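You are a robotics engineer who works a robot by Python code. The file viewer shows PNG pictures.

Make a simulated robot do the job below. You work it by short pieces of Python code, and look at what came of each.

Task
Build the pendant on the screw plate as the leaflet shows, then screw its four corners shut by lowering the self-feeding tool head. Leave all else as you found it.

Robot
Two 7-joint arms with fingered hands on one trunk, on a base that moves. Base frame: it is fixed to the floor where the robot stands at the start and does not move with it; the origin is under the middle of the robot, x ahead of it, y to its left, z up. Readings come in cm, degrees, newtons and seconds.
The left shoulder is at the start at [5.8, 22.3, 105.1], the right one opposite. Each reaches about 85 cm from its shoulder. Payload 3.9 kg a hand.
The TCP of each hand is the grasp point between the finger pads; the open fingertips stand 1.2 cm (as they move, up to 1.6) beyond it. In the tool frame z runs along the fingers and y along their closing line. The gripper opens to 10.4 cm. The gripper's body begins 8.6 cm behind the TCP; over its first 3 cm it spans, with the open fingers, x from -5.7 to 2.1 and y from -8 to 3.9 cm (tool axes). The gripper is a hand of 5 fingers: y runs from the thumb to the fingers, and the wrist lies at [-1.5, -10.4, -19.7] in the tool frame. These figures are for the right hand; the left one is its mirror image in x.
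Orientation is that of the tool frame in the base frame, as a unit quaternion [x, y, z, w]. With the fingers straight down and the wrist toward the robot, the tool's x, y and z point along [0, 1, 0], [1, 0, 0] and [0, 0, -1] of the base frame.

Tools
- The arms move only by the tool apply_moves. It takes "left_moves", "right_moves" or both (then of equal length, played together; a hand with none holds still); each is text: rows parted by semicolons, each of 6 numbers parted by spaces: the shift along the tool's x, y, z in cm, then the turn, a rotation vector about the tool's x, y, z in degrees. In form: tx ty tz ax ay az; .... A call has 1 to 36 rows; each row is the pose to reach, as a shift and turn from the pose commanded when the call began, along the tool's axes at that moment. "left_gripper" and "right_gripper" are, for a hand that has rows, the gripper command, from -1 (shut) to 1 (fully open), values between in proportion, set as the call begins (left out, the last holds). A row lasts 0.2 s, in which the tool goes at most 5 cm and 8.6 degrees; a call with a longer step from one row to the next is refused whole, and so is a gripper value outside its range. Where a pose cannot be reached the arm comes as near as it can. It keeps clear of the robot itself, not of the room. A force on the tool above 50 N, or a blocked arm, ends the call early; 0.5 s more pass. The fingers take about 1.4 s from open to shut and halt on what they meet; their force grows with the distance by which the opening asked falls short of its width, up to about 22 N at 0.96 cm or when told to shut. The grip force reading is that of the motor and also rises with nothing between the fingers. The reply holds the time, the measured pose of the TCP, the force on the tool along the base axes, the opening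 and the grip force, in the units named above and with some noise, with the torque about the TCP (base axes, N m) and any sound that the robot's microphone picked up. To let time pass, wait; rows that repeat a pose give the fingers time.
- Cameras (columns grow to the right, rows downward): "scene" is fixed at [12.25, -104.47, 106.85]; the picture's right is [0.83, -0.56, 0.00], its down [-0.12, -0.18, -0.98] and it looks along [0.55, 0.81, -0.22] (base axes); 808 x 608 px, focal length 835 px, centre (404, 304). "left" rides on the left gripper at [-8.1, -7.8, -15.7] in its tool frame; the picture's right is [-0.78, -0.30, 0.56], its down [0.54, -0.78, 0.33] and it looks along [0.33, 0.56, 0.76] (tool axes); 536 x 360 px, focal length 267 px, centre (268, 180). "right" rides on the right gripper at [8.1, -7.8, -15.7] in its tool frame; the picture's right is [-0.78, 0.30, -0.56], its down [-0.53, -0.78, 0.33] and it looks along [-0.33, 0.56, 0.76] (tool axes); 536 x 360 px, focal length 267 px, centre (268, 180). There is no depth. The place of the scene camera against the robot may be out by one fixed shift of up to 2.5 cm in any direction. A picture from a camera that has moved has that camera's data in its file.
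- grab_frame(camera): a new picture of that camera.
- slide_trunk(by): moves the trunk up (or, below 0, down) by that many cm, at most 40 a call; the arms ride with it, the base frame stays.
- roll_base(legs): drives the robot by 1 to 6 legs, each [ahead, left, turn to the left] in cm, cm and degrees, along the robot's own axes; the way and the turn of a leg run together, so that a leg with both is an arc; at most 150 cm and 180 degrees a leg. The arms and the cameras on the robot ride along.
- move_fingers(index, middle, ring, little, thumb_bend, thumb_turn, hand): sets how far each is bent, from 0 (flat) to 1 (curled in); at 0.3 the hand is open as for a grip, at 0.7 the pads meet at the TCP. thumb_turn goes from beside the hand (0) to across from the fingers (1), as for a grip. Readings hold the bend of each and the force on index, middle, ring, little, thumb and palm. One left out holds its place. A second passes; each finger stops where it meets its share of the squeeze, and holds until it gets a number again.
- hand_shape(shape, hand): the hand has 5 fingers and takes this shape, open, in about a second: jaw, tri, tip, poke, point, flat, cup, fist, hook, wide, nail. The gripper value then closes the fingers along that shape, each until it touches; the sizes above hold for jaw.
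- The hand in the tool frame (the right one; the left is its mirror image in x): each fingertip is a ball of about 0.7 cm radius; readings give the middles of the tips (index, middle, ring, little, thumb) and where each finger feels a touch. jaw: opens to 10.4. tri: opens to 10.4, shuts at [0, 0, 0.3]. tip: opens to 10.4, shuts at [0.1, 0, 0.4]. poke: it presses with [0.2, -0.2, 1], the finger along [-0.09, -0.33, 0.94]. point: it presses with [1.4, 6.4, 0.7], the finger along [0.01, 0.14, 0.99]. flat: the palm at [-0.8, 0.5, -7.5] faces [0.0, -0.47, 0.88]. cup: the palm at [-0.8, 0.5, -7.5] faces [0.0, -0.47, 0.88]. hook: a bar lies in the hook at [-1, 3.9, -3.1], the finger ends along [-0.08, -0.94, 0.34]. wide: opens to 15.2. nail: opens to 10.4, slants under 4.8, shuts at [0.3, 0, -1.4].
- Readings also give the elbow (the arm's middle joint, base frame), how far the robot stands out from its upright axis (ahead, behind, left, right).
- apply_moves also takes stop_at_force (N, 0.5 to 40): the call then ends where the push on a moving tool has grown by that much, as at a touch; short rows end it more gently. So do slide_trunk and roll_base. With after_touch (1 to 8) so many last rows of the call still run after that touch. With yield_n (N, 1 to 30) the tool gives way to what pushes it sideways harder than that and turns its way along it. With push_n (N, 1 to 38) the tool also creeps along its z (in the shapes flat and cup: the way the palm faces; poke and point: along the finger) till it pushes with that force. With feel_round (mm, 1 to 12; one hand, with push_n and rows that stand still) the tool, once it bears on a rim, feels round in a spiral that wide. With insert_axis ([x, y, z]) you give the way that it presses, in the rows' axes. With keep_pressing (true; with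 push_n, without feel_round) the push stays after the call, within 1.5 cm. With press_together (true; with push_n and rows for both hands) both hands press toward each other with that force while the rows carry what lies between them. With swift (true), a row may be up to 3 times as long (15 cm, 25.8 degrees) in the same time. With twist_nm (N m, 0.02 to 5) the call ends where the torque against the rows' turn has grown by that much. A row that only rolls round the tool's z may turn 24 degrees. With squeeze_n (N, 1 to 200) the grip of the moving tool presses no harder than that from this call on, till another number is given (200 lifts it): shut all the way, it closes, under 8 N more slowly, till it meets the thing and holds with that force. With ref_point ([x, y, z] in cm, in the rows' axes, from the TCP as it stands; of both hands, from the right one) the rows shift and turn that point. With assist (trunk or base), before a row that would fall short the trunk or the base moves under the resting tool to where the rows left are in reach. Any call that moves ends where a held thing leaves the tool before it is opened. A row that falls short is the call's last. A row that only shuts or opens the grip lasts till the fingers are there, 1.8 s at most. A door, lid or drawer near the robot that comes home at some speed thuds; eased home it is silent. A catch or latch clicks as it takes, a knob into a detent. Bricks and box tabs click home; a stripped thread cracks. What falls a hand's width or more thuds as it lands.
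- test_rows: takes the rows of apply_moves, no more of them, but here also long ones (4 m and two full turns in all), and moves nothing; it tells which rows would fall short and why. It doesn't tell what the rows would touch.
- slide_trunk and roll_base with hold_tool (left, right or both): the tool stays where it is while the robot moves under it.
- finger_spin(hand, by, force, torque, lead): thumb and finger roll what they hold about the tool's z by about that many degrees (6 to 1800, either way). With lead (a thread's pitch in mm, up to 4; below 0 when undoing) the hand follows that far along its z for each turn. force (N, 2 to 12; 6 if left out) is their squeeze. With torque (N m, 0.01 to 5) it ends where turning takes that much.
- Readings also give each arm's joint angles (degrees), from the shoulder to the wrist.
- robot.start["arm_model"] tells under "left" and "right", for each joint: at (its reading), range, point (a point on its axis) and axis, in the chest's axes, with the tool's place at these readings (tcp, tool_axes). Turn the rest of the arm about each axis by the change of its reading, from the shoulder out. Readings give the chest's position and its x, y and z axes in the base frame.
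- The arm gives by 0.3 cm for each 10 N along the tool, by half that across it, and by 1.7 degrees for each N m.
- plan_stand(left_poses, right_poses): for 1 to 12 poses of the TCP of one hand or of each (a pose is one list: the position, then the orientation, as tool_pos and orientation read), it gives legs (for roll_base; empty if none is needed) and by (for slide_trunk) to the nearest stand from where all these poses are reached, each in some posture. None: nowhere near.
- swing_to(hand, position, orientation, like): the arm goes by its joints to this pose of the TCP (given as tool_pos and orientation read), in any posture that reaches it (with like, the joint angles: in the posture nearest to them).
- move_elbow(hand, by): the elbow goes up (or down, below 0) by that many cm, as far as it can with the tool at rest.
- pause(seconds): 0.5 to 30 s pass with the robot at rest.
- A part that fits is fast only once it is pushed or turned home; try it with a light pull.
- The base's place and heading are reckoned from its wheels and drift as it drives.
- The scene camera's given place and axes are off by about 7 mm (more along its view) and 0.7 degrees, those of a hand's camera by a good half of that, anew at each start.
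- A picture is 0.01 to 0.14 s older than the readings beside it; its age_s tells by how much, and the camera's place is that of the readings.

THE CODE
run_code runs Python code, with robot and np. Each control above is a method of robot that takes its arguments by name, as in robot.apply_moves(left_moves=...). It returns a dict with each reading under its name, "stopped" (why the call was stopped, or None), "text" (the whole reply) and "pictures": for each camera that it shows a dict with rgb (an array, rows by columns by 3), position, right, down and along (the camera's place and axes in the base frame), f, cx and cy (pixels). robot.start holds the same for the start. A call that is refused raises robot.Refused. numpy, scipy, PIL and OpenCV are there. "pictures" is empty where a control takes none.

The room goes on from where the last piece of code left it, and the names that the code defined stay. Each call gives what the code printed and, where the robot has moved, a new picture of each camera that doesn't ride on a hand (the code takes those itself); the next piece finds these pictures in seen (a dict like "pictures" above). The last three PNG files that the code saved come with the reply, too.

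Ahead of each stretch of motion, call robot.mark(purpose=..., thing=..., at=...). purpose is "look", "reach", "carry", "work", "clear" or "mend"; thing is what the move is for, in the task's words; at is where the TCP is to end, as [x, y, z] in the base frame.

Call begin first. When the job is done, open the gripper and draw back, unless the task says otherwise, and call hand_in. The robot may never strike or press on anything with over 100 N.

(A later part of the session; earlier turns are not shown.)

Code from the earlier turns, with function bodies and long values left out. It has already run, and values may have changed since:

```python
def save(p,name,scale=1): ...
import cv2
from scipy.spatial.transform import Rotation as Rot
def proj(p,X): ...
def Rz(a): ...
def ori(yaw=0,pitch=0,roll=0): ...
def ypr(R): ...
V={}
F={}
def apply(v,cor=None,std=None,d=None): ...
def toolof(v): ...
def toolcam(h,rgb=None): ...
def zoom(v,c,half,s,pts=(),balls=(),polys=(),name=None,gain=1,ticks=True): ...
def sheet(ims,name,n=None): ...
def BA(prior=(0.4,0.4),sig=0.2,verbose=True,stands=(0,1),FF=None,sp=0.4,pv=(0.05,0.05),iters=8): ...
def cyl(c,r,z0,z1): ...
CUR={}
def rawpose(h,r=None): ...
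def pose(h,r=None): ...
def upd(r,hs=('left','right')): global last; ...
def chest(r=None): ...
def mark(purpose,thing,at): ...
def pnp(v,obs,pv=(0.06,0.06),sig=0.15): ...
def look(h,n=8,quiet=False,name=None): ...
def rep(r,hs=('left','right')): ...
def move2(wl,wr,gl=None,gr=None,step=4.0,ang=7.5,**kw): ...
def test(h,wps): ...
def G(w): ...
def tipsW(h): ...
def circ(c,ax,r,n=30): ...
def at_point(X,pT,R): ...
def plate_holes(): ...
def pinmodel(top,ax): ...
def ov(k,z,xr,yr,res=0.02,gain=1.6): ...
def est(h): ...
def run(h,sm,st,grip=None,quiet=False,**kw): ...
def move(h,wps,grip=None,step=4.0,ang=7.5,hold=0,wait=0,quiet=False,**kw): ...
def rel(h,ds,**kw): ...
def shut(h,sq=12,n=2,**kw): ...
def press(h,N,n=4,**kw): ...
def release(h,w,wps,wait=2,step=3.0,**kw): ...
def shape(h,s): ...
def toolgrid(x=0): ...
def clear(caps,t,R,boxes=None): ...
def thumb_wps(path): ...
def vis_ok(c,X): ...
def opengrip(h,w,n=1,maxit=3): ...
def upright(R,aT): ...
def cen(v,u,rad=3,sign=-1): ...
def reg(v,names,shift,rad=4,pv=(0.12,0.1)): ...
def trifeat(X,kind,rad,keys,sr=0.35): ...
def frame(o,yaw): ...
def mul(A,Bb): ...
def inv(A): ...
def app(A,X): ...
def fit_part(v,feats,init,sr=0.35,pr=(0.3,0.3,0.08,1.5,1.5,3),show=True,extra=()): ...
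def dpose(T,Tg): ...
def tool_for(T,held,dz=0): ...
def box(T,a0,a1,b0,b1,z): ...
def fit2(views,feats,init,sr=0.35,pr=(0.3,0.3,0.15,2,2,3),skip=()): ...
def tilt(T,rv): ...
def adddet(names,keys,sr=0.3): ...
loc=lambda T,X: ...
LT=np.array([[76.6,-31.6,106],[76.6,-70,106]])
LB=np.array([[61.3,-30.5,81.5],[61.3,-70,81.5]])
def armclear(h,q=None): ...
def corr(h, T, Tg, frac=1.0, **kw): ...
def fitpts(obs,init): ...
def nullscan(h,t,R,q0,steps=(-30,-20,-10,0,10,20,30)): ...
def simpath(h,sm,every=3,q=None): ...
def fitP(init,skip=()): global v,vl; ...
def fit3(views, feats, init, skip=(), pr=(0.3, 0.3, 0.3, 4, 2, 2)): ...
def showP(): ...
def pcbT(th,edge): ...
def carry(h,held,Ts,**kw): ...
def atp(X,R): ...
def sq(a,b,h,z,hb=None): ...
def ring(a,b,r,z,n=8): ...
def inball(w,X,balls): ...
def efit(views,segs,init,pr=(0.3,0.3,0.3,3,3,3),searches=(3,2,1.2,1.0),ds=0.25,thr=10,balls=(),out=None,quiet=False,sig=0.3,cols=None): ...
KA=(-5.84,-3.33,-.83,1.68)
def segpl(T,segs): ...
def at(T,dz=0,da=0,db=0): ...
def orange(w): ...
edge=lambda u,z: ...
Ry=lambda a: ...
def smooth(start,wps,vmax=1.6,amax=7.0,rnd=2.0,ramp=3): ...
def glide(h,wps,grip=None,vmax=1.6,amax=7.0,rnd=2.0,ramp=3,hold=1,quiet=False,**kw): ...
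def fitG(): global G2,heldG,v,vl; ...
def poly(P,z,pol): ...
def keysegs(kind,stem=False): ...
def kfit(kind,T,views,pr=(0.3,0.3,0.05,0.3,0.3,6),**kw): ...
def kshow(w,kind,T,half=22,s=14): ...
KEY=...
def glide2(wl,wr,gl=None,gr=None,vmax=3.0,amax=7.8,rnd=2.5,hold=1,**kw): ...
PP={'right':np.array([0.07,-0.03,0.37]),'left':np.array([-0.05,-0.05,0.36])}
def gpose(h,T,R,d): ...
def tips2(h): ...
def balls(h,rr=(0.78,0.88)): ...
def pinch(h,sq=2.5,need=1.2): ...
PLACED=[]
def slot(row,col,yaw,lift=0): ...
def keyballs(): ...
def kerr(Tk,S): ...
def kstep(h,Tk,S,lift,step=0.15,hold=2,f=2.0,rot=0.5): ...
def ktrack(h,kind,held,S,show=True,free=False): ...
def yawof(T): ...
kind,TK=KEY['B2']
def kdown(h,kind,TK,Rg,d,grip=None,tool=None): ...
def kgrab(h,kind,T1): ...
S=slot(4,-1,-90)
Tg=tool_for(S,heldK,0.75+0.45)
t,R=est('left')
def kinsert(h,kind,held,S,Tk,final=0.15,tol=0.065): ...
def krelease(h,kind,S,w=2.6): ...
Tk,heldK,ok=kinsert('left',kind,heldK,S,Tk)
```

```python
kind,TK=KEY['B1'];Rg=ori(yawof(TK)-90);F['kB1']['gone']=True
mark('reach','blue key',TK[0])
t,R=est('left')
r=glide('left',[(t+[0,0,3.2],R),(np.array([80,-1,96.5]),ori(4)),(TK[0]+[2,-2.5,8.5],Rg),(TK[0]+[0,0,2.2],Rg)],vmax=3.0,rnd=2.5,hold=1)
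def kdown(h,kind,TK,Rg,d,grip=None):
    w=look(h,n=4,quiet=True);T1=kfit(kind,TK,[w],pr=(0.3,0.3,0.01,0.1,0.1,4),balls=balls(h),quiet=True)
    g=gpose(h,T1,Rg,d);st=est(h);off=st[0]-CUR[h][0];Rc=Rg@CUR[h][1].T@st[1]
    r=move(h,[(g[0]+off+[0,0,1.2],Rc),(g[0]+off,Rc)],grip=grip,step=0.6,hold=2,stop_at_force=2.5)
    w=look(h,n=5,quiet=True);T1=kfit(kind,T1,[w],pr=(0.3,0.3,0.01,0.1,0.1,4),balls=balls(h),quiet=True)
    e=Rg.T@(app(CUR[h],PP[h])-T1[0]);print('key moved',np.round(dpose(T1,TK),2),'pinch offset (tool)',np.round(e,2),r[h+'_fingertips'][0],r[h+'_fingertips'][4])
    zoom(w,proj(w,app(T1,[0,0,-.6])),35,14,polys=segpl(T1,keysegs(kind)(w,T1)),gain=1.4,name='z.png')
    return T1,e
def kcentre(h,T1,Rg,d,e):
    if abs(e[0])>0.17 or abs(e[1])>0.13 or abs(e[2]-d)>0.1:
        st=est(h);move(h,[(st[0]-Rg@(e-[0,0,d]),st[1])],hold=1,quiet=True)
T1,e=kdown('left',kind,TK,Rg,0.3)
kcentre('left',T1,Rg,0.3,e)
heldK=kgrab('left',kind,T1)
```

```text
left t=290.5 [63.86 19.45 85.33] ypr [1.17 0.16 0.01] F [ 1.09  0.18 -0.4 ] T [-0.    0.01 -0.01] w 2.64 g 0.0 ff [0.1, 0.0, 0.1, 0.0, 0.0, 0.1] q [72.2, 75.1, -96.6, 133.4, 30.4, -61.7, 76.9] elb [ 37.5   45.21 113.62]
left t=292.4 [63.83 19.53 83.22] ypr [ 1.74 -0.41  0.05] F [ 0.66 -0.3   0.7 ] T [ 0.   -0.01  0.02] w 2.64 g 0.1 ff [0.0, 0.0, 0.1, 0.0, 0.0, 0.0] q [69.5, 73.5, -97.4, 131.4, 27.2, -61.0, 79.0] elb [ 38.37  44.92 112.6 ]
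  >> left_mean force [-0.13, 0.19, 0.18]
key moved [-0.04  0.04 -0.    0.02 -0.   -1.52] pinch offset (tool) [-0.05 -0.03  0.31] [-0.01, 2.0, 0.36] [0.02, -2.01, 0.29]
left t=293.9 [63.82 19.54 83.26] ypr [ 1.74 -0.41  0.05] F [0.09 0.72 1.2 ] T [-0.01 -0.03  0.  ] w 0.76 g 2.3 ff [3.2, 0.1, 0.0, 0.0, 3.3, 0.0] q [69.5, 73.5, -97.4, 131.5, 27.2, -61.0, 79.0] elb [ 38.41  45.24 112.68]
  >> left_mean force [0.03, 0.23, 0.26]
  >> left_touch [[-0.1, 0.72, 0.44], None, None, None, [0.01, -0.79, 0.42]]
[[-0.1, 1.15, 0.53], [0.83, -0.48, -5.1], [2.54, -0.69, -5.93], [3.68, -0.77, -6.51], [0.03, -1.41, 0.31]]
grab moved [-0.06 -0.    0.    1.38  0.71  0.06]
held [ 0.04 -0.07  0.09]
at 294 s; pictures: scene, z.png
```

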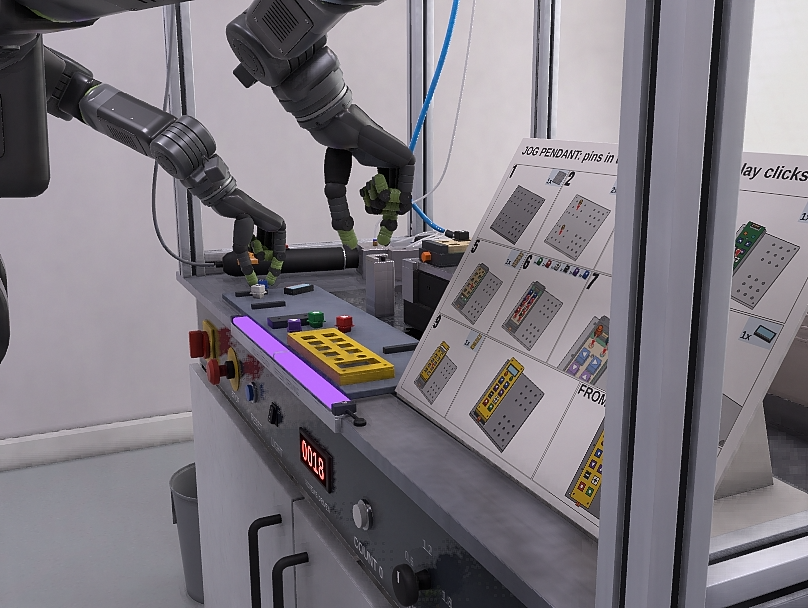

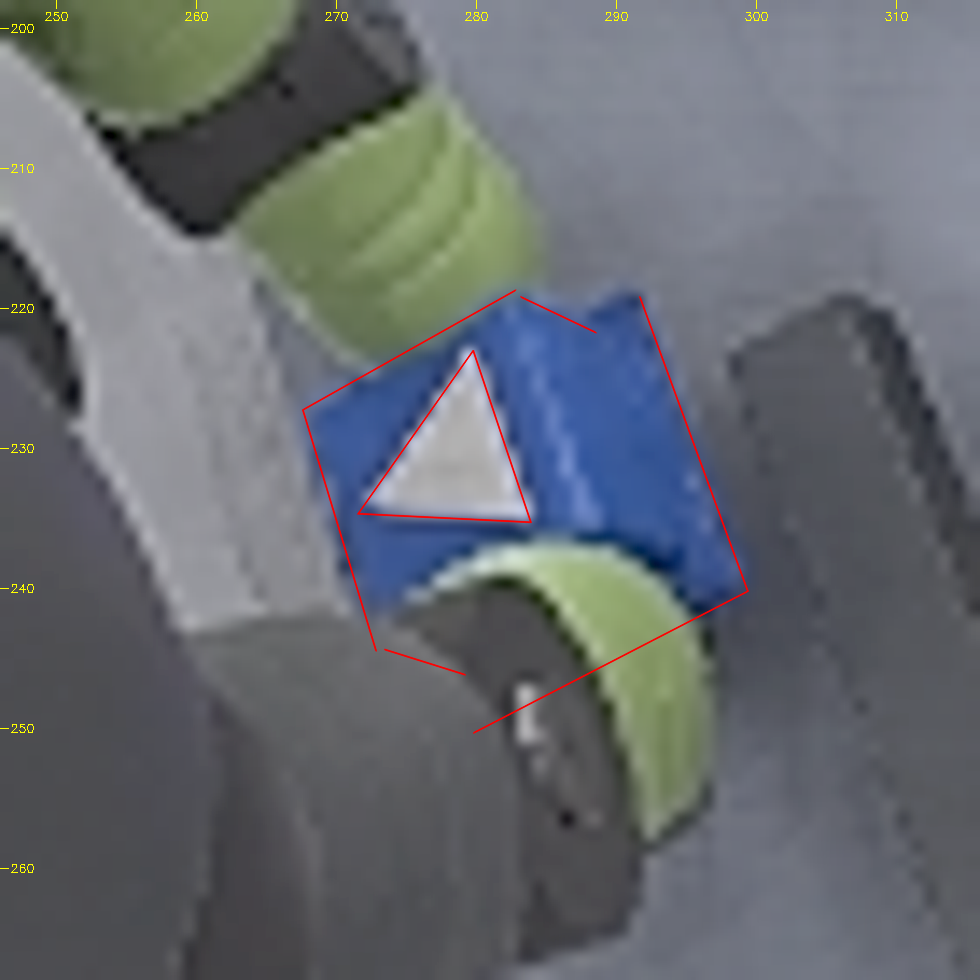

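```python
def uprightheld(h,hk):
    T2=mul(CUR[h],hk);tl=np.degrees(np.arccos(np.clip(T2[1][2,2],-1,1)))
    return mul(inv(CUR[h]),(T2[0],Rz(yawof(T2)))) if tl<2.2 else hk
heldK=uprightheld('left',heldK)
S=slot(4,1,90);Tg=tool_for(S,heldK,0.75+0.5);print(Tg[0],ypr(Tg[1]))
mark('carry','blue key',tool_for(S,heldK)[0])
t,R=est('left')
r=glide('left',[(t+[0,0,3.5],R),(np.array([69,13,94]),R),(Tg[0]+[-1.5,2.5,2.4],Tg[1]),(Tg[0]+[0,0,1.2],Tg[1]),Tg],vmax=2.6,rnd=2.5,hold=2)
Tk,heldK=ktrack('left',kind,heldK,S)
def kinsert(h,kind,held,S,Tk,final=0.22,tol=0.065):
    for i in range(3):
        e=kerr(Tk,S);eu=Rot.from_matrix(S[1]@Tk[1].T).as_rotvec(degrees=True)
        if np.abs(e[:2]).max()<tol and abs(eu[2])<2.5: break
        kstep(h,Tk,S,0.95,step=0.2,f=3);Tk,held=ktrack(h,kind,held,S)
    else: print('not lined up');return Tk,held,False
    r=kstep(h,Tk,S,final,hold=1,f=3);Tk,h2=ktrack(h,kind,held,S,free=True)
    ok=kerr(Tk,S)[2]<0.52 and np.abs(kerr(Tk,S)[:2]).max()<0.15
    print('in' if ok else 'NOT IN');return Tk,h2,ok
Tk,heldK,ok=kinsert('left',kind,heldK,S,Tk)
if ok: mark('clear','blue key',est('left')[0]+[0,0,4]);krelease('left',kind,S)
```

```text
[88.11 -8.47 94.15] [ 1.48 -0.35  0.1 ]
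left t=299.0 [87.99 -8.42 94.31] ypr [ 1.17 -0.25  0.06] F [-0.11  0.08  0.5 ] T [ 0.01  0.   -0.02] w 0.76 g 2.4 ff [3.1, 0.0, 0.0, 0.0, 3.2, 0.1] q [88.3, 10.4, -88.5, 70.9, 52.4, -72.8, 66.9] elb [ 60.8   18.29 114.62]
  >> left_mean force [-0.01, 0.22, -0.1]
  >> left_touch [[-0.13, 0.72, 0.54], None, None, None, [-0.08, -0.81, 0.37]]
L192 slip [ 0.01 -0.02 -0.01  1.03  0.11 -0.1 ] reg [-0.06 -0.02  0.02] | stem [-0.   -0.01  1.41] rot [-0.  -0.2 -0.1]
left t=301.8 [88.07 -8.42 93.1 ] ypr [ 1.17 -0.17  0.15] F [ 0.91 -1.27  0.2 ] T [0.02 0.01 0.03] w 0.76 g 2.8 ff [3.1, 0.1, 0.1, 0.0, 3.2, 0.0] q [87.4, 10.1, -89.9, 70.2, 52.0, -71.2, 67.6] elb [ 60.71  18.06 114.32]
  >> left_touch [[-0.09, 0.69, 0.53], None, None, None, [-0.09, -0.8, 0.44]]
L193 slip [ 0.01 -0.03 -0.01  1.67  0.46  0.32] reg [-0.01  0.02  0.07] | stem [-0.02 -0.05  0.17] rot [-0.1 -0.2 -0.2]
in
open 303.3 2.84 0.2 [0.0, 0.0, 0.1, 0.0, 0.0, 0.0] [0.06, 1.99, 0.43] [0.03, -2.11, 0.34]
efit d [-0.06  0.01  0.11  1.48  1.    1.58] [(69, 0.08)]
seat error [-0.06  0.01  0.11  1.48  1.    1.58]
at 303 s; pictures: scene, z.png
```

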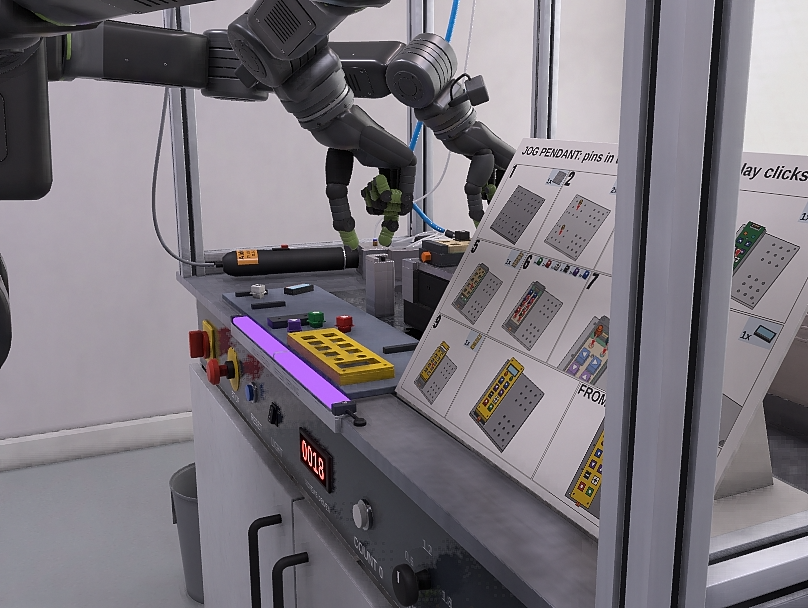

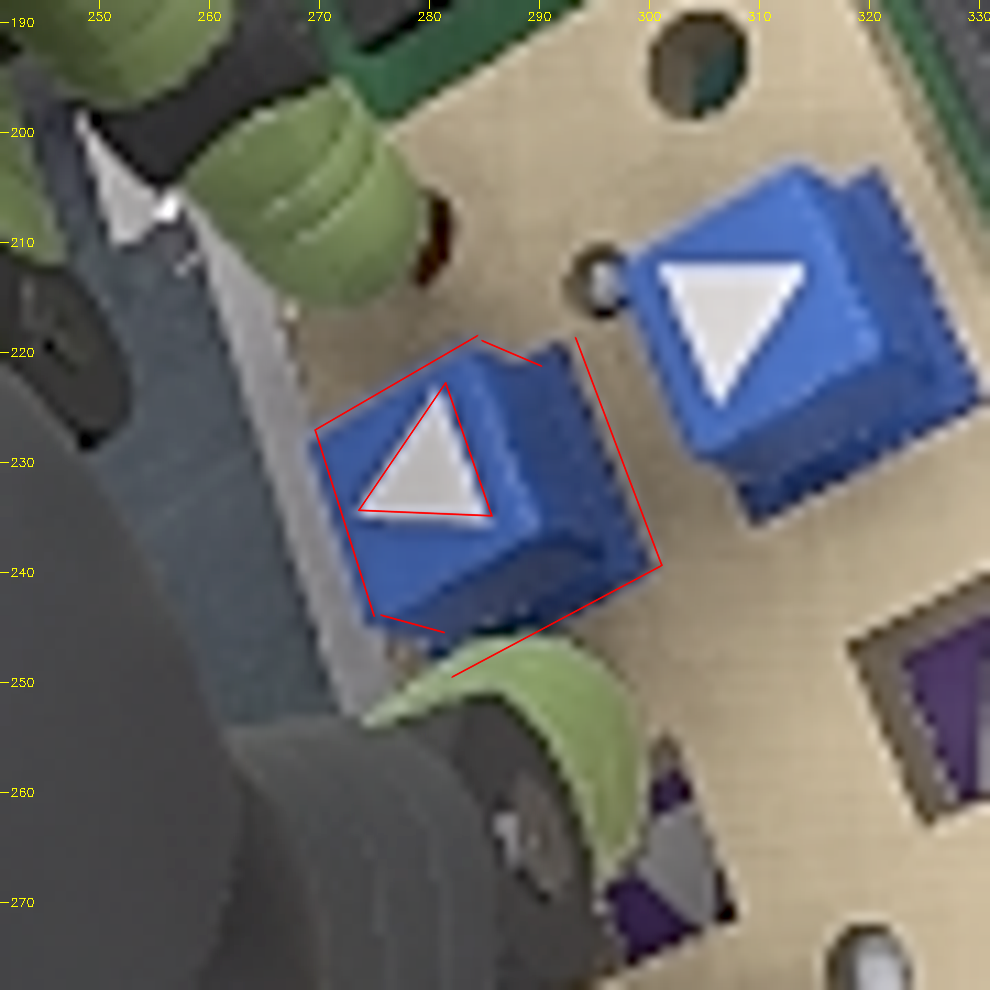

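```python
kind,TK=KEY['W'];Rg=ori(yawof(TK)-90)
mark('reach','white key',TK[0])
t,R=est('left')
r=glide('left',[(t+[0,0,3.2],R),(np.array([80,-2,96.5]),ori(-10)),(TK[0]+[2,-2.5,8.5],Rg),(TK[0]+[0,0,2.2],Rg)],vmax=3.0,rnd=2.5,hold=1)
T1,e=kdown('left',kind,TK,Rg,0.28)
kcentre('left',T1,Rg,0.28,e)
heldK=uprightheld('left',kgrab('left',kind,T1))
```

```text
left t=307.8 [62.03 15.76 85.3 ] ypr [-49.11   0.06   0.22] F [0.89 0.14 0.  ] T [0.02 0.02 0.02] w 2.85 g 0.0 ff [0.1, 0.1, 0.1, 0.0, 0.1, 0.1] q [74.7, 77.4, -96.4, 126.0, 70.0, -36.5, 3.6] elb [ 36.28  45.83 114.44]
left t=309.3 [62.26 15.5  83.06] ypr [-49.11   0.06   0.22] F [ 0.18  0.13 -0.1 ] T [-0.05 -0.03 -0.01] w 2.85 g 0.1 ff [0.0, 0.1, 0.1, 0.0, 0.1, 0.0] q [71.9, 75.6, -97.3, 123.9, 66.4, -34.0, 5.0] elb [ 37.32  45.61 113.21]
  >> left_mean force [-0.42, 0.2, -0.22]
key moved [-0.01 -0.    0.    0.01 -0.01  1.09] pinch offset (tool) [-0.01  0.14  0.41] [0.06, 1.99, 0.43] [0.03, -2.11, 0.34]
left t=311.3 [62.18 15.78 83.32] ypr [-49.11   0.06   0.22] F [ 0.87 -0.37  1.2 ] T [0.01 0.   0.01] w 0.96 g 2.6 ff [2.7, 0.0, 0.0, 0.1, 2.6, 0.0] q [72.2, 76.1, -97.2, 124.1, 67.2, -34.2, 4.3] elb [ 37.24  45.47 113.68]
  >> left_mean force [0.11, -0.04, 0.18]
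  >> left_touch [[-0.09, 0.59, 0.51], None, None, None, [0.06, -0.86, 0.44]]
[[-0.08, 1.1, 0.51], [0.87, -0.37, -5.16], [2.44, -0.65, -5.94], [3.59, -0.84, -6.52], [0.0, -1.57, 0.32]]
grab moved [-0.09  0.05 -0.    0.51 -0.33 -1.34]
held [-0.1  -0.15  0.19]
at 311 s; pictures: scene, z.png
```

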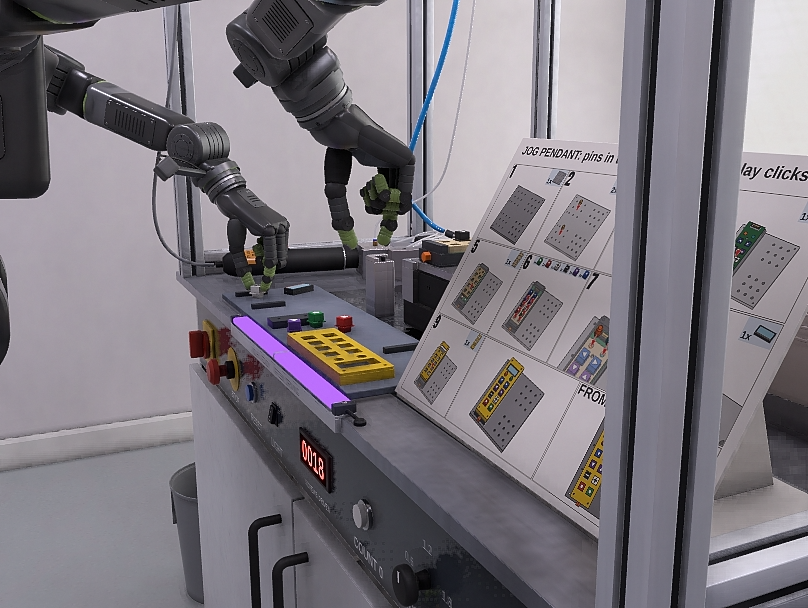

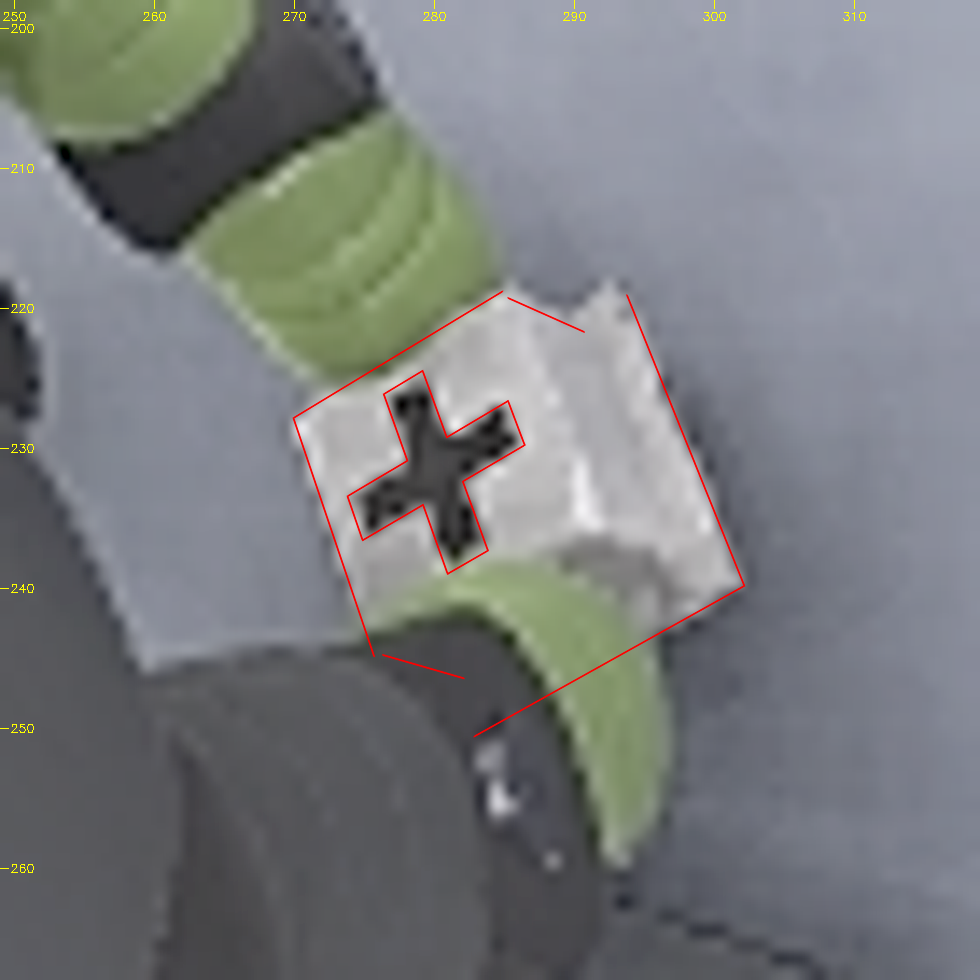

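```python
import inspect, time
w=look('left',n=4,name='a.png')
s=look('scene',n=2,name='b.png')
S=slot(2,-1,90);Tg=tool_for(S,heldK,1.25);print(S,Tg,ypr(Tg[1]),KA,PP)
```

```text
L198 n 7 med 0.23 d [ 0.12  0.02 -0.   -0.01 -0.04  0.03] tool [62.13 15.68 83.34] [-49.03   0.09   0.14] raw-tool [ 0.05  0.11 -0.02]
(array([ 83.02, -11.01,  92.81]), array([[ 0., -1., -0.],
       [ 1.,  0., -0.],
       [ 0., -0.,  1.]])) (array([ 83.16, -10.92,  94.25]), array([[ 0.,  1.,  0.],
       [ 1., -0.,  0.],
       [ 0.,  0., -1.]])) [-0.02  0.12  0.14] (-5.84, -3.33, -0.83, 1.68) {'right': array([ 0.  , -0.03,  0.37]), 'left': array([ 0.  , -0.05,  0.36])}
at 311 s; pictures: a.png
```

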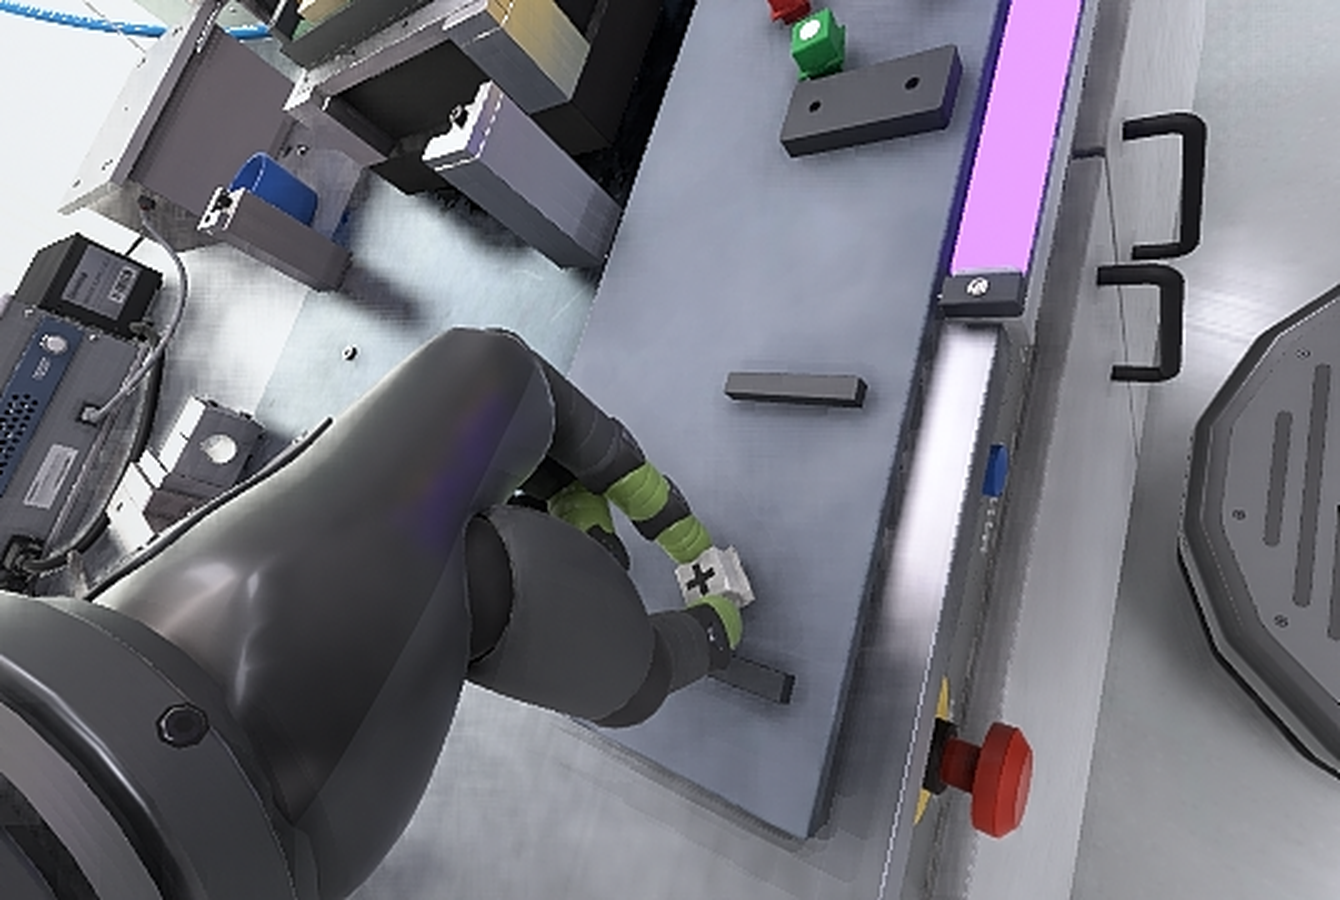

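```python
save(s,'b.png',1.6)
import os,glob
print(sorted(glob.glob('*.png'),key=os.path.getmtime))
print(list(V.keys()))
print(LB,LT)
cands=[]
for k,v in V.items():
    if 'position' not in v: continue
    c=(LB[0]+LT[1])/2
    try:
        uv=proj(v,np.array([LB[0],LT[0],LT[1],LB[0]+LT[1]-LT[0]]))
        if ((c-v['position'])@v['along'])>0 and (uv[:,0]>-20).all() and (uv[:,0]<v['rgb'].shape[1]+20).all() and (uv[:,1]>-20).all() and (uv[:,1]<v['rgb'].shape[0]+20).all(): cands.append((k,round(float(cv2.contourArea(np.float32(uv))))))
    except Exception as e: pass
print(cands)
```

```text
['scene0.png', 'left0.png', 'right0.png', 'c.png', 'z2.png', 's.png', 'k.png', 'l.png', 'r.png', 'z.png', 'a.png', 'b.png']
['R0', 'R1', 'R2', 'R3', 'R4', 'R5', 'R6', 'L0', 'L1', 'L2', 'L3', 'S0', 'L11', 'L13', 'L15', 'L16', 'L18', 'L19', 'L20', 'L21', 'L22', 'R23', 'L24', 'L25', 'L26', 'L27', 'L29', 'L31', 'L33', 'L35', 'L36', 'R37', 'S38', 'L39', 'S40', 'R41', 'L42', 'L43', 'S44', 'R45', 'L46', 'L47', 'L48', 'L49', 'L50', 'L51', 'L52', 'L53', 'L54', 'L55', 'L56', 'L57', 'L58', 'L59', 'L60', 'S61', 'L62', 'S63', 'L64', 'S65', 'L66', 'L67', 'R68', 'L69', 'L70', 'R71', 'S72', 'L73', 'R74', 'L75', 'R76', 'L77', 'R78', 'L79', 'R80', 'L81', 'R82', 'R83', 'R84', 'S85', 'L86', 'R87', 'L88', 'R89', 'R90', 'L91', 'L92', 'S93', 'R94', 'L95', 'R96', 'L97', 'S98', 'R99', 'L100', 'S101', 'R102', 'L103', 'S104', 'R105', 'R106', 'L107', 'R108', 'L109', 'R110', 'L111', 'S112', 'R113', 'L114', 'R115', 'L116', 'S117', 'R118', 'L119', 'R120', 'R121', 'L122', 'R123', 'L124', 'R125', 'L126', 'S127', 'R128', 'L129', 'R130', 'L131', 'R132', 'L133', 'R134', 'L135', 'R136', 'L137', 'R138', 'R139', 'L140', 'L141', 'S142', 'L143', 'R144', 'L145', 'L146', 'L147', 'R148', 'L149', 'S150', 'R151', 'L152', 'L153',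 'S154', 'L155', 'L156', 'L157', 'S158', 'L159', 'L160', 'L161', 'L162', 'L163', 'R164', 'L165', 'R166', 'L167', 'R168', 'L169', 'R170', 'R171', 'L172', 'R173', 'R174', 'R175', 'R176', 'R177', 'R178', 'R179', 'L180', 'R181', 'L182', 'L183', 'L184', 'L185', 'L186', 'L187', 'L188', 'L189', 'L190', 'L191', 'L192', 'L193', 'L194', 'L195', 'L196', 'L197', 'L198', 'S199']
[[ 61.3 -30.5  81.5]
 [ 61.3 -70.   81.5]] [[ 76.6 -31.6 106. ]
 [ 76.6 -70.  106. ]]
[('R5', 33256)]
at 311 s; pictures: b.png
```

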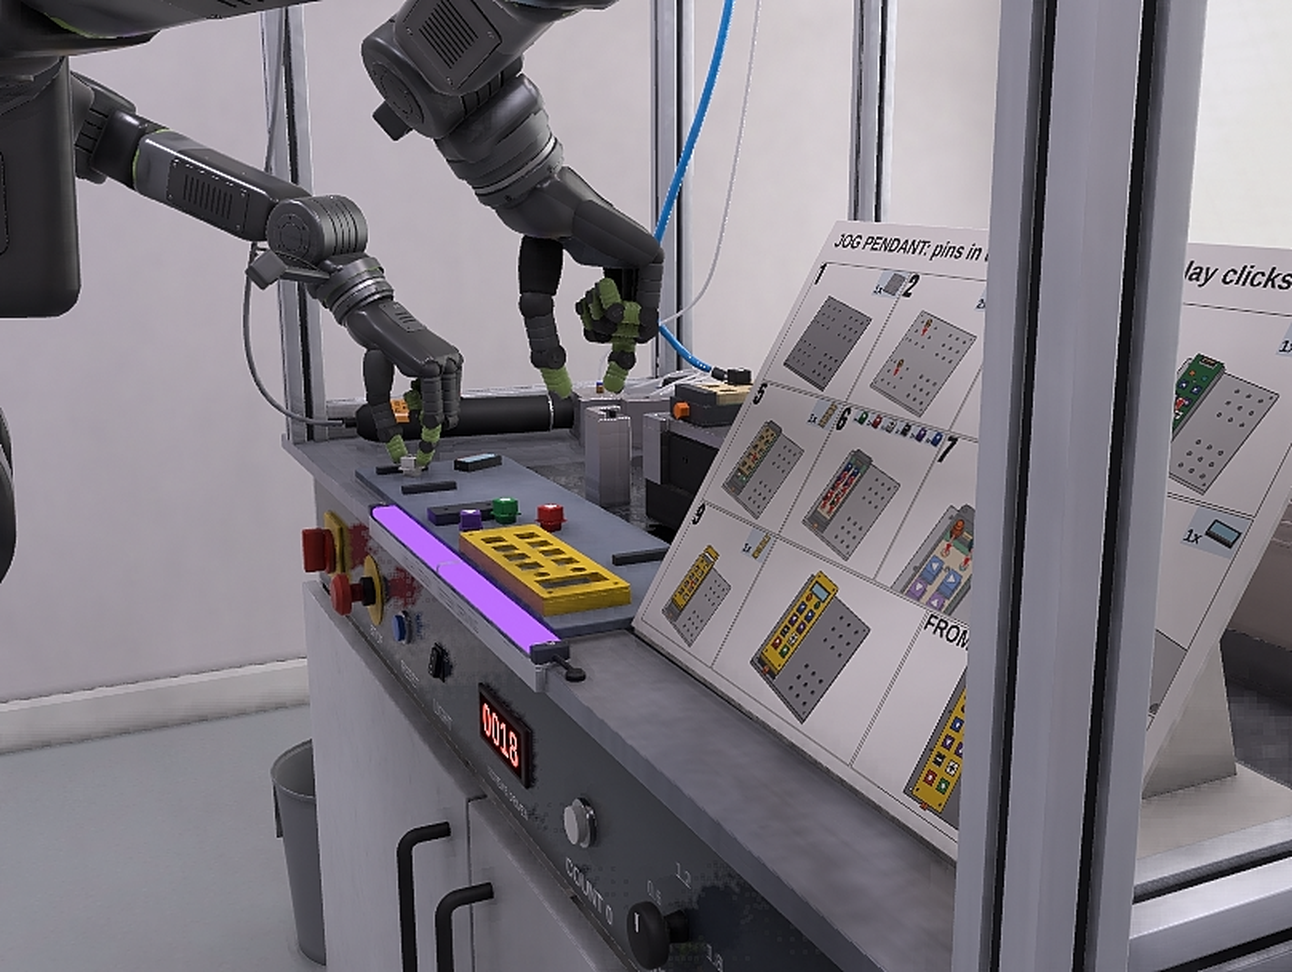

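```python
h='left'
mark('carry','white key',Tg[0])
t,R=est(h)
Rm=ori(-25)
r=glide(h,[(t+[0,0,4.0],R),([69.5,6,94.2],Rm),(Tg[0]+[-1.8,2.6,2.8],Tg[1]),(Tg[0]+[0,0,1.5],Tg[1]),Tg],vmax=2.6,rnd=2.0,hold=2)
Tk,heldK=ktrack(h,kind,heldK,S)
```

```text
left t=315.8 [ 83.3  -11.04  94.13] ypr [-0.04 -0.01  0.16] F [-0.62  0.71 -0.6 ] T [0.01 0.03 0.  ] w 0.9 g 2.7 ff [2.5, 0.0, 0.0, 0.0, 2.4, 0.1] q [87.2, 10.7, -88.6, 81.2, 49.5, -78.1, 74.1] elb [ 60.55  18.5  114.33]
  >> left_mean force [-0.13, -0.15, -0.09]
  >> left_touch [[-0.18, 0.61, 0.49], None, None, None, [0.01, -0.87, 0.47]]
L200 slip [-0.06 -0.01 -0.01  0.55 -0.39  0.56] reg [-0.03 -0.01  0.04] | stem [ 0.13 -0.1   1.01] rot [ 0.6 -0.4  0.4]
at 316 s; pictures: scene, z.png
```

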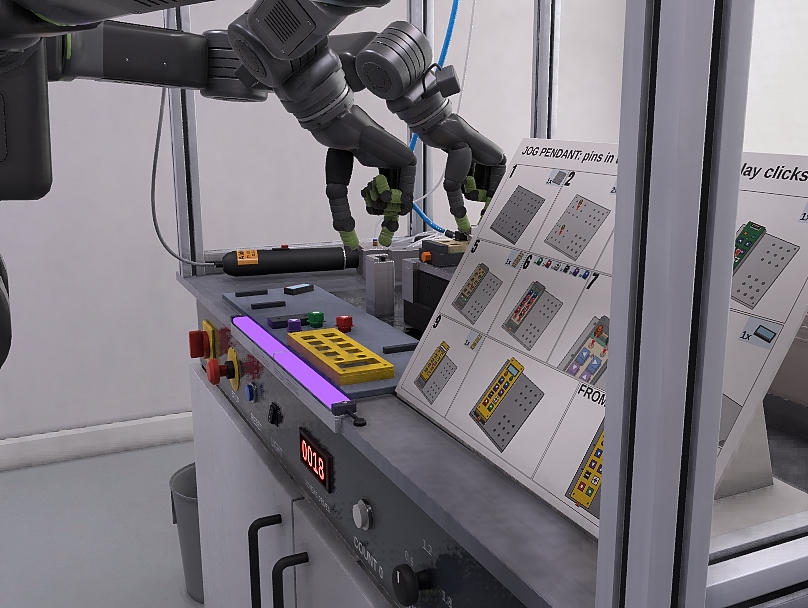

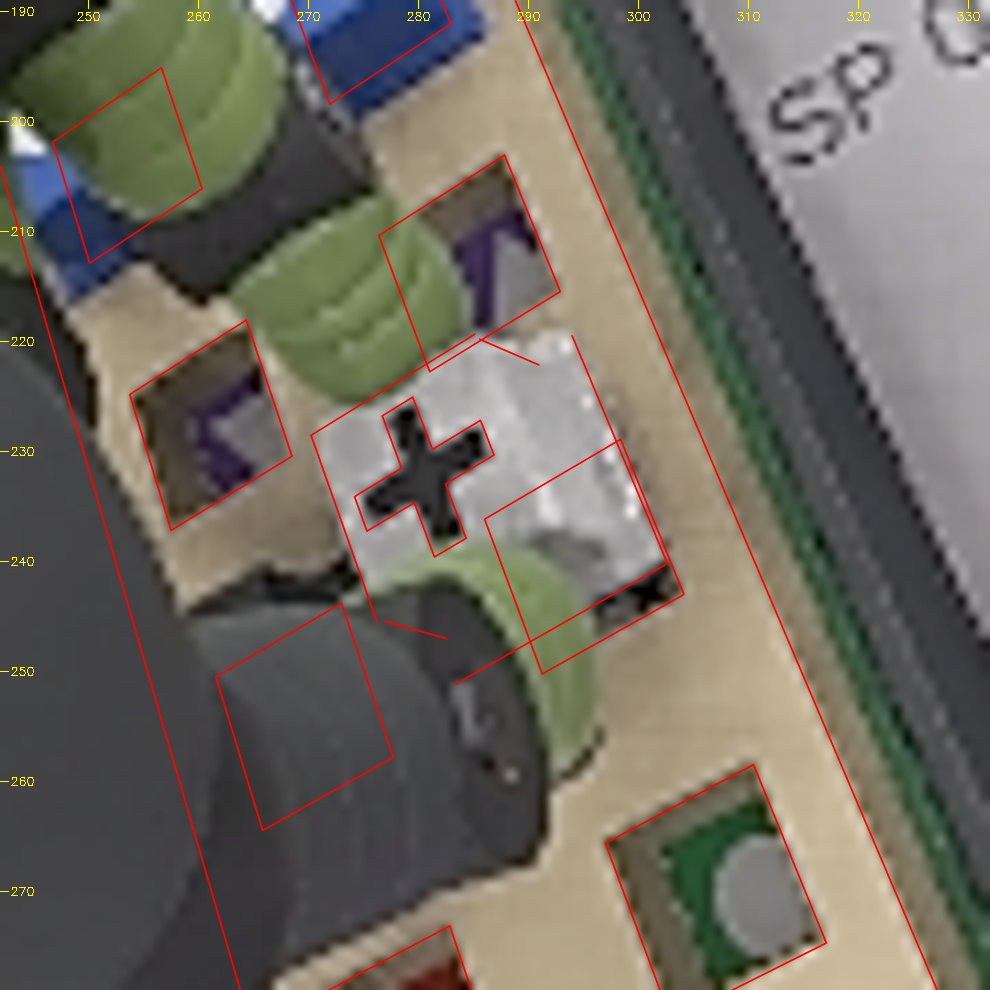

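```python
Tk,heldK,ok=kinsert(h,kind,heldK,S,Tk,final=0.22)
if ok:
    mark('clear','white key',CUR[h][0])
    krelease(h,kind,S,w=2.6)
```

```text
left t=317.3 [ 83.2  -10.9   94.04] ypr [ 0.19 -0.16 -0.01] F [-0.38 -0.16  0.1 ] T [ 0.03  0.01 -0.04] w 0.9 g 2.7 ff [2.6, 0.1, 0.0, 0.0, 2.4, 0.1] q [87.1, 11.1, -88.5, 81.8, 49.5, -78.3, 74.6] elb [ 60.68  18.74 114.25]
  >> left_mean force [-0.01, 0.04, 0.18]
  >> left_touch [[-0.07, 0.69, 0.5], None, None, None, [0.04, -0.92, 0.51]]
L201 slip [ 0.   -0.01 -0.   -0.   -0.45  0.06] reg [-0.04 -0.02  0.06] | stem [-0.09  0.08  0.96] rot [ 0.4 -0.2  0.8]
left t=318.1 [ 83.2  -10.84  94.12] ypr [ 0.19 -0.16 -0.01] F [-0.11  1.3   0.2 ] T [ 0.02 -0.04  0.01] w 0.9 g 2.7 ff [2.5, 0.0, 0.0, 0.0, 2.4, 0.0] q [87.1, 11.0, -88.4, 81.7, 49.6, -78.4, 74.5] elb [ 60.68  18.74 114.25]
  >> left_mean force [-0.51, 0.01, -0.21]
  >> left_touch [[-0.08, 0.57, 0.51], None, None, None, [-0.02, -0.94, 0.51]]
L202 slip [ 0.   -0.01 -0.    0.09 -0.44  0.24] reg [-0.03 -0.02  0.06] | stem [-0.07  0.03  1.03] rot [ 0.4 -0.2  0.8]
left t=318.9 [ 83.3  -10.8   94.01] ypr [ 0.19 -0.16 -0.01] F [-0.85  0.27  0.7 ] T [-0.    0.01  0.02] w 0.9 g 2.3 ff [2.5, 0.1, 0.1, 0.0, 2.4, 0.0] q [87.1, 10.9, -88.4, 81.3, 49.6, -78.2, 74.3] elb [ 60.52  18.69 114.15]
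  >> left_mean force [0.0, 0.13, 0.24]
  >> left_touch [[-0.05, 0.59, 0.43], None, None, None, [0.01, -0.9, 0.44]]
L203 slip [ 0.   -0.01 -0.    0.05 -0.41 -0.04] reg [-0.03 -0.02  0.06] | stem [0.07 0.02 1.01] rot [ 0.4 -0.2  0.8]
not lined up
at 319 s; pictures: scene, z.png
```

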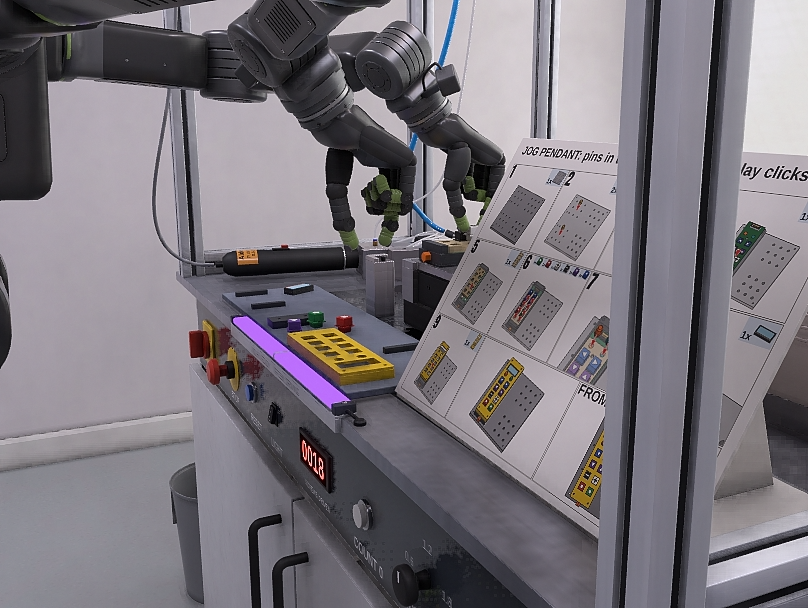

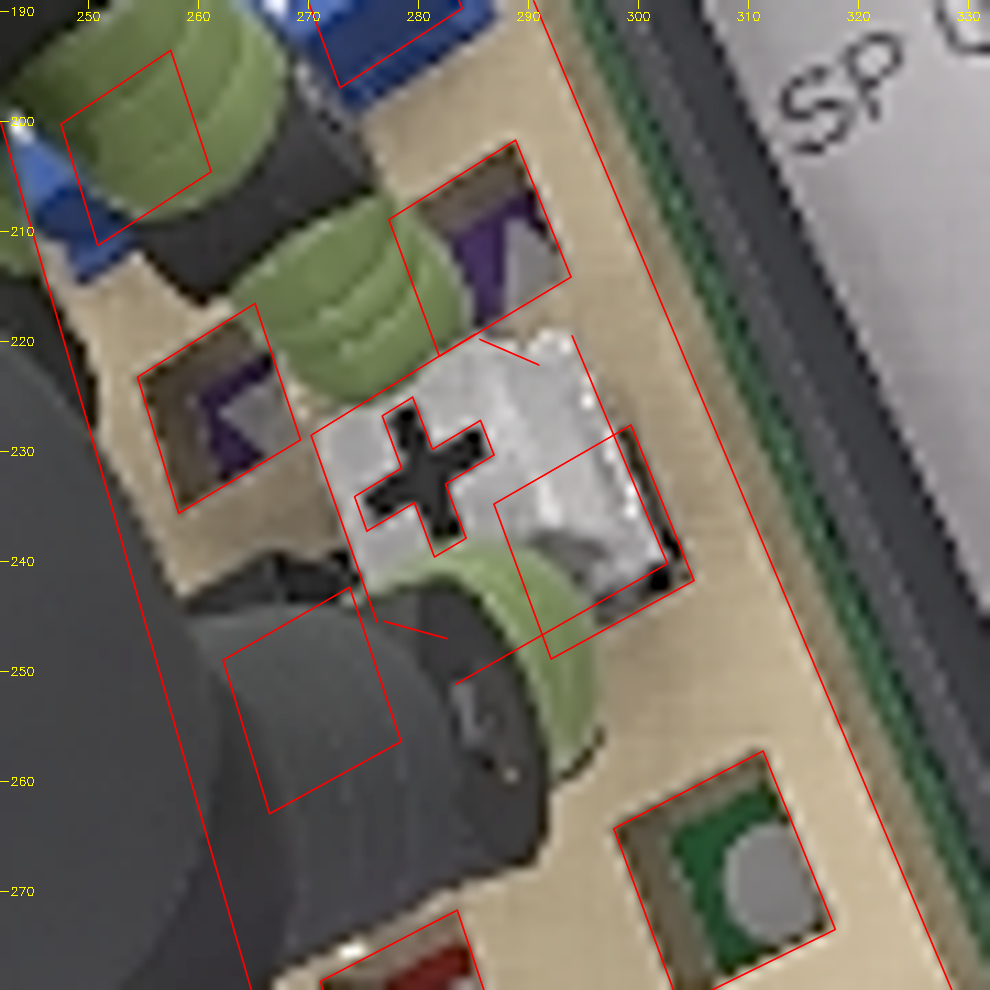

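```python
mark('carry','white key',CUR[h][0]-[0,0,0.8])
Tk,heldK,ok=kinsert(h,kind,heldK,S,Tk,final=0.22,tol=0.1)
if ok:
    mark('clear','white key',CUR[h][0])
    krelease(h,kind,S,w=2.6)
```

```text
left t=320.7 [ 83.16 -10.86  93.23] ypr [ 0.19 -0.16 -0.01] F [-0.21  0.07 -0.3 ] T [-0.03  0.06  0.02] w 0.9 g 2.2 ff [2.6, 0.1, 0.0, 0.1, 2.6, 0.0] q [86.3, 10.9, -88.8, 81.3, 48.8, -77.7, 74.6] elb [ 60.67  18.48 113.83]
  >> left_touch [[-0.18, 0.61, 0.54], None, None, None, [0.02, -0.86, 0.49]]
L204 slip [ 0.03  0.03 -0.08  0.44 -2.52 -0.68] reg [-0.02 -0.02  0.06] | stem [0.11 0.05 0.15] rot [ 0.8 -2.7  0.1]
in
open 322.3 2.7 0.0 [0.0, 0.0, 0.0, 0.1, 0.0, 0.1] [0.0, 1.98, 0.43] [-0.03, -2.06, 0.3]
efit d [ 0.04  0.04 -0.03 -0.05 -3.29 -0.07] [(63, 0.1)]
seat error [ 0.04  0.04 -0.03 -0.05 -3.29 -0.07]
at 322 s; pictures: scene, z.png
```

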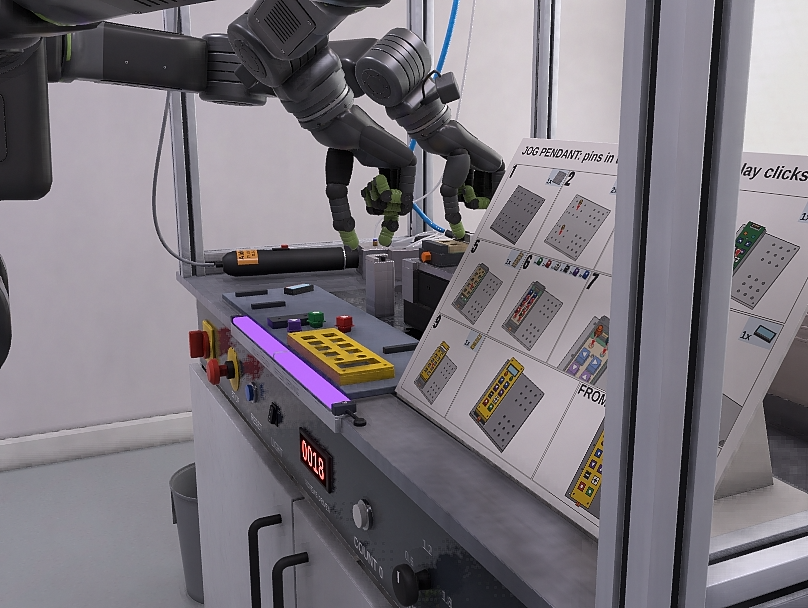

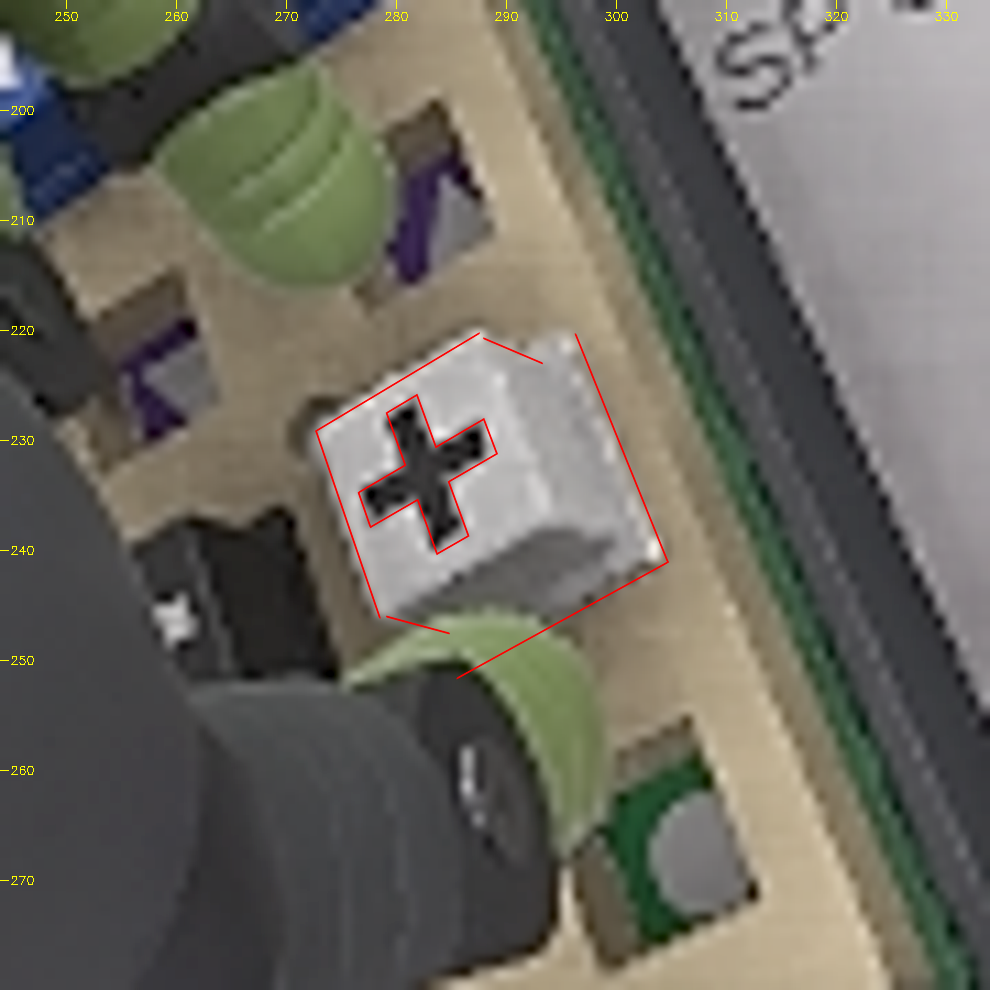

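```python
F['w1']['gone']=F['w1'].get('gone',False)
print({k:np.round(f['X'],1).tolist() for k,f in F.items() if not f.get('gone')})
w=look('right',n=6,name='a.png')
TK=KEY['P2'][1]
zoom(w,proj(w,[70,-28,82.5]),40,12,polys=segpl(TK,keysegs('tri')(w,TK)),gain=1.4,name='z.png')
```

```text
{'pa': [77.9, -6.1, 89.1], 'pb': [77.9, -22.2, 89.1], 'pc': [94.7, -6.2, 89.1], 'pd': [94.7, -22.2, 89.1], 'y1': [63.4, -11.5, 82.4], 'y2': [58.8, -11.5, 82.4], 'y3': [63.4, -27.5, 82.4], 'y4': [58.8, -27.5, 82.5], 'y5': [62.4, -23.5, 82.4], 'y6': [59.8, -23.5, 82.4], 'kG': [63.9, -4.7, 83.2], 'kR': [66.3, -8.5, 83.1], 'kP': [60.1, -7.3, 83.1], 'kP2': [68.0, -28.5, 83.1], 'w1': [94.8, 7.6, 80.8], 'w2': [83.0, 7.7, 80.8], 'pe': [83.6, -6.3, 89.1], 'pf': [89.0, -6.3, 89.1], 'hA': [63.4, -2.0, 82.2], 'hB': [59.8, -2.0, 82.1], 'sh0': [78.3, -12.1, 91.8], 'sh1': [78.3, -7.5, 91.8], 'sh2': [94.3, -7.5, 91.8], 'sh3': [94.3, -12.1, 91.8]}
R206 n 16 med 0.07 d [ 0.02 -0.04  0.07 -0.04 -0.05  0.07] tool [ 63.99 -22.29  94.92] [9.87 0.12 0.2 ] raw-tool [-0.15  0.01 -0.01]
at 322 s; pictures: a.png, z.png
```

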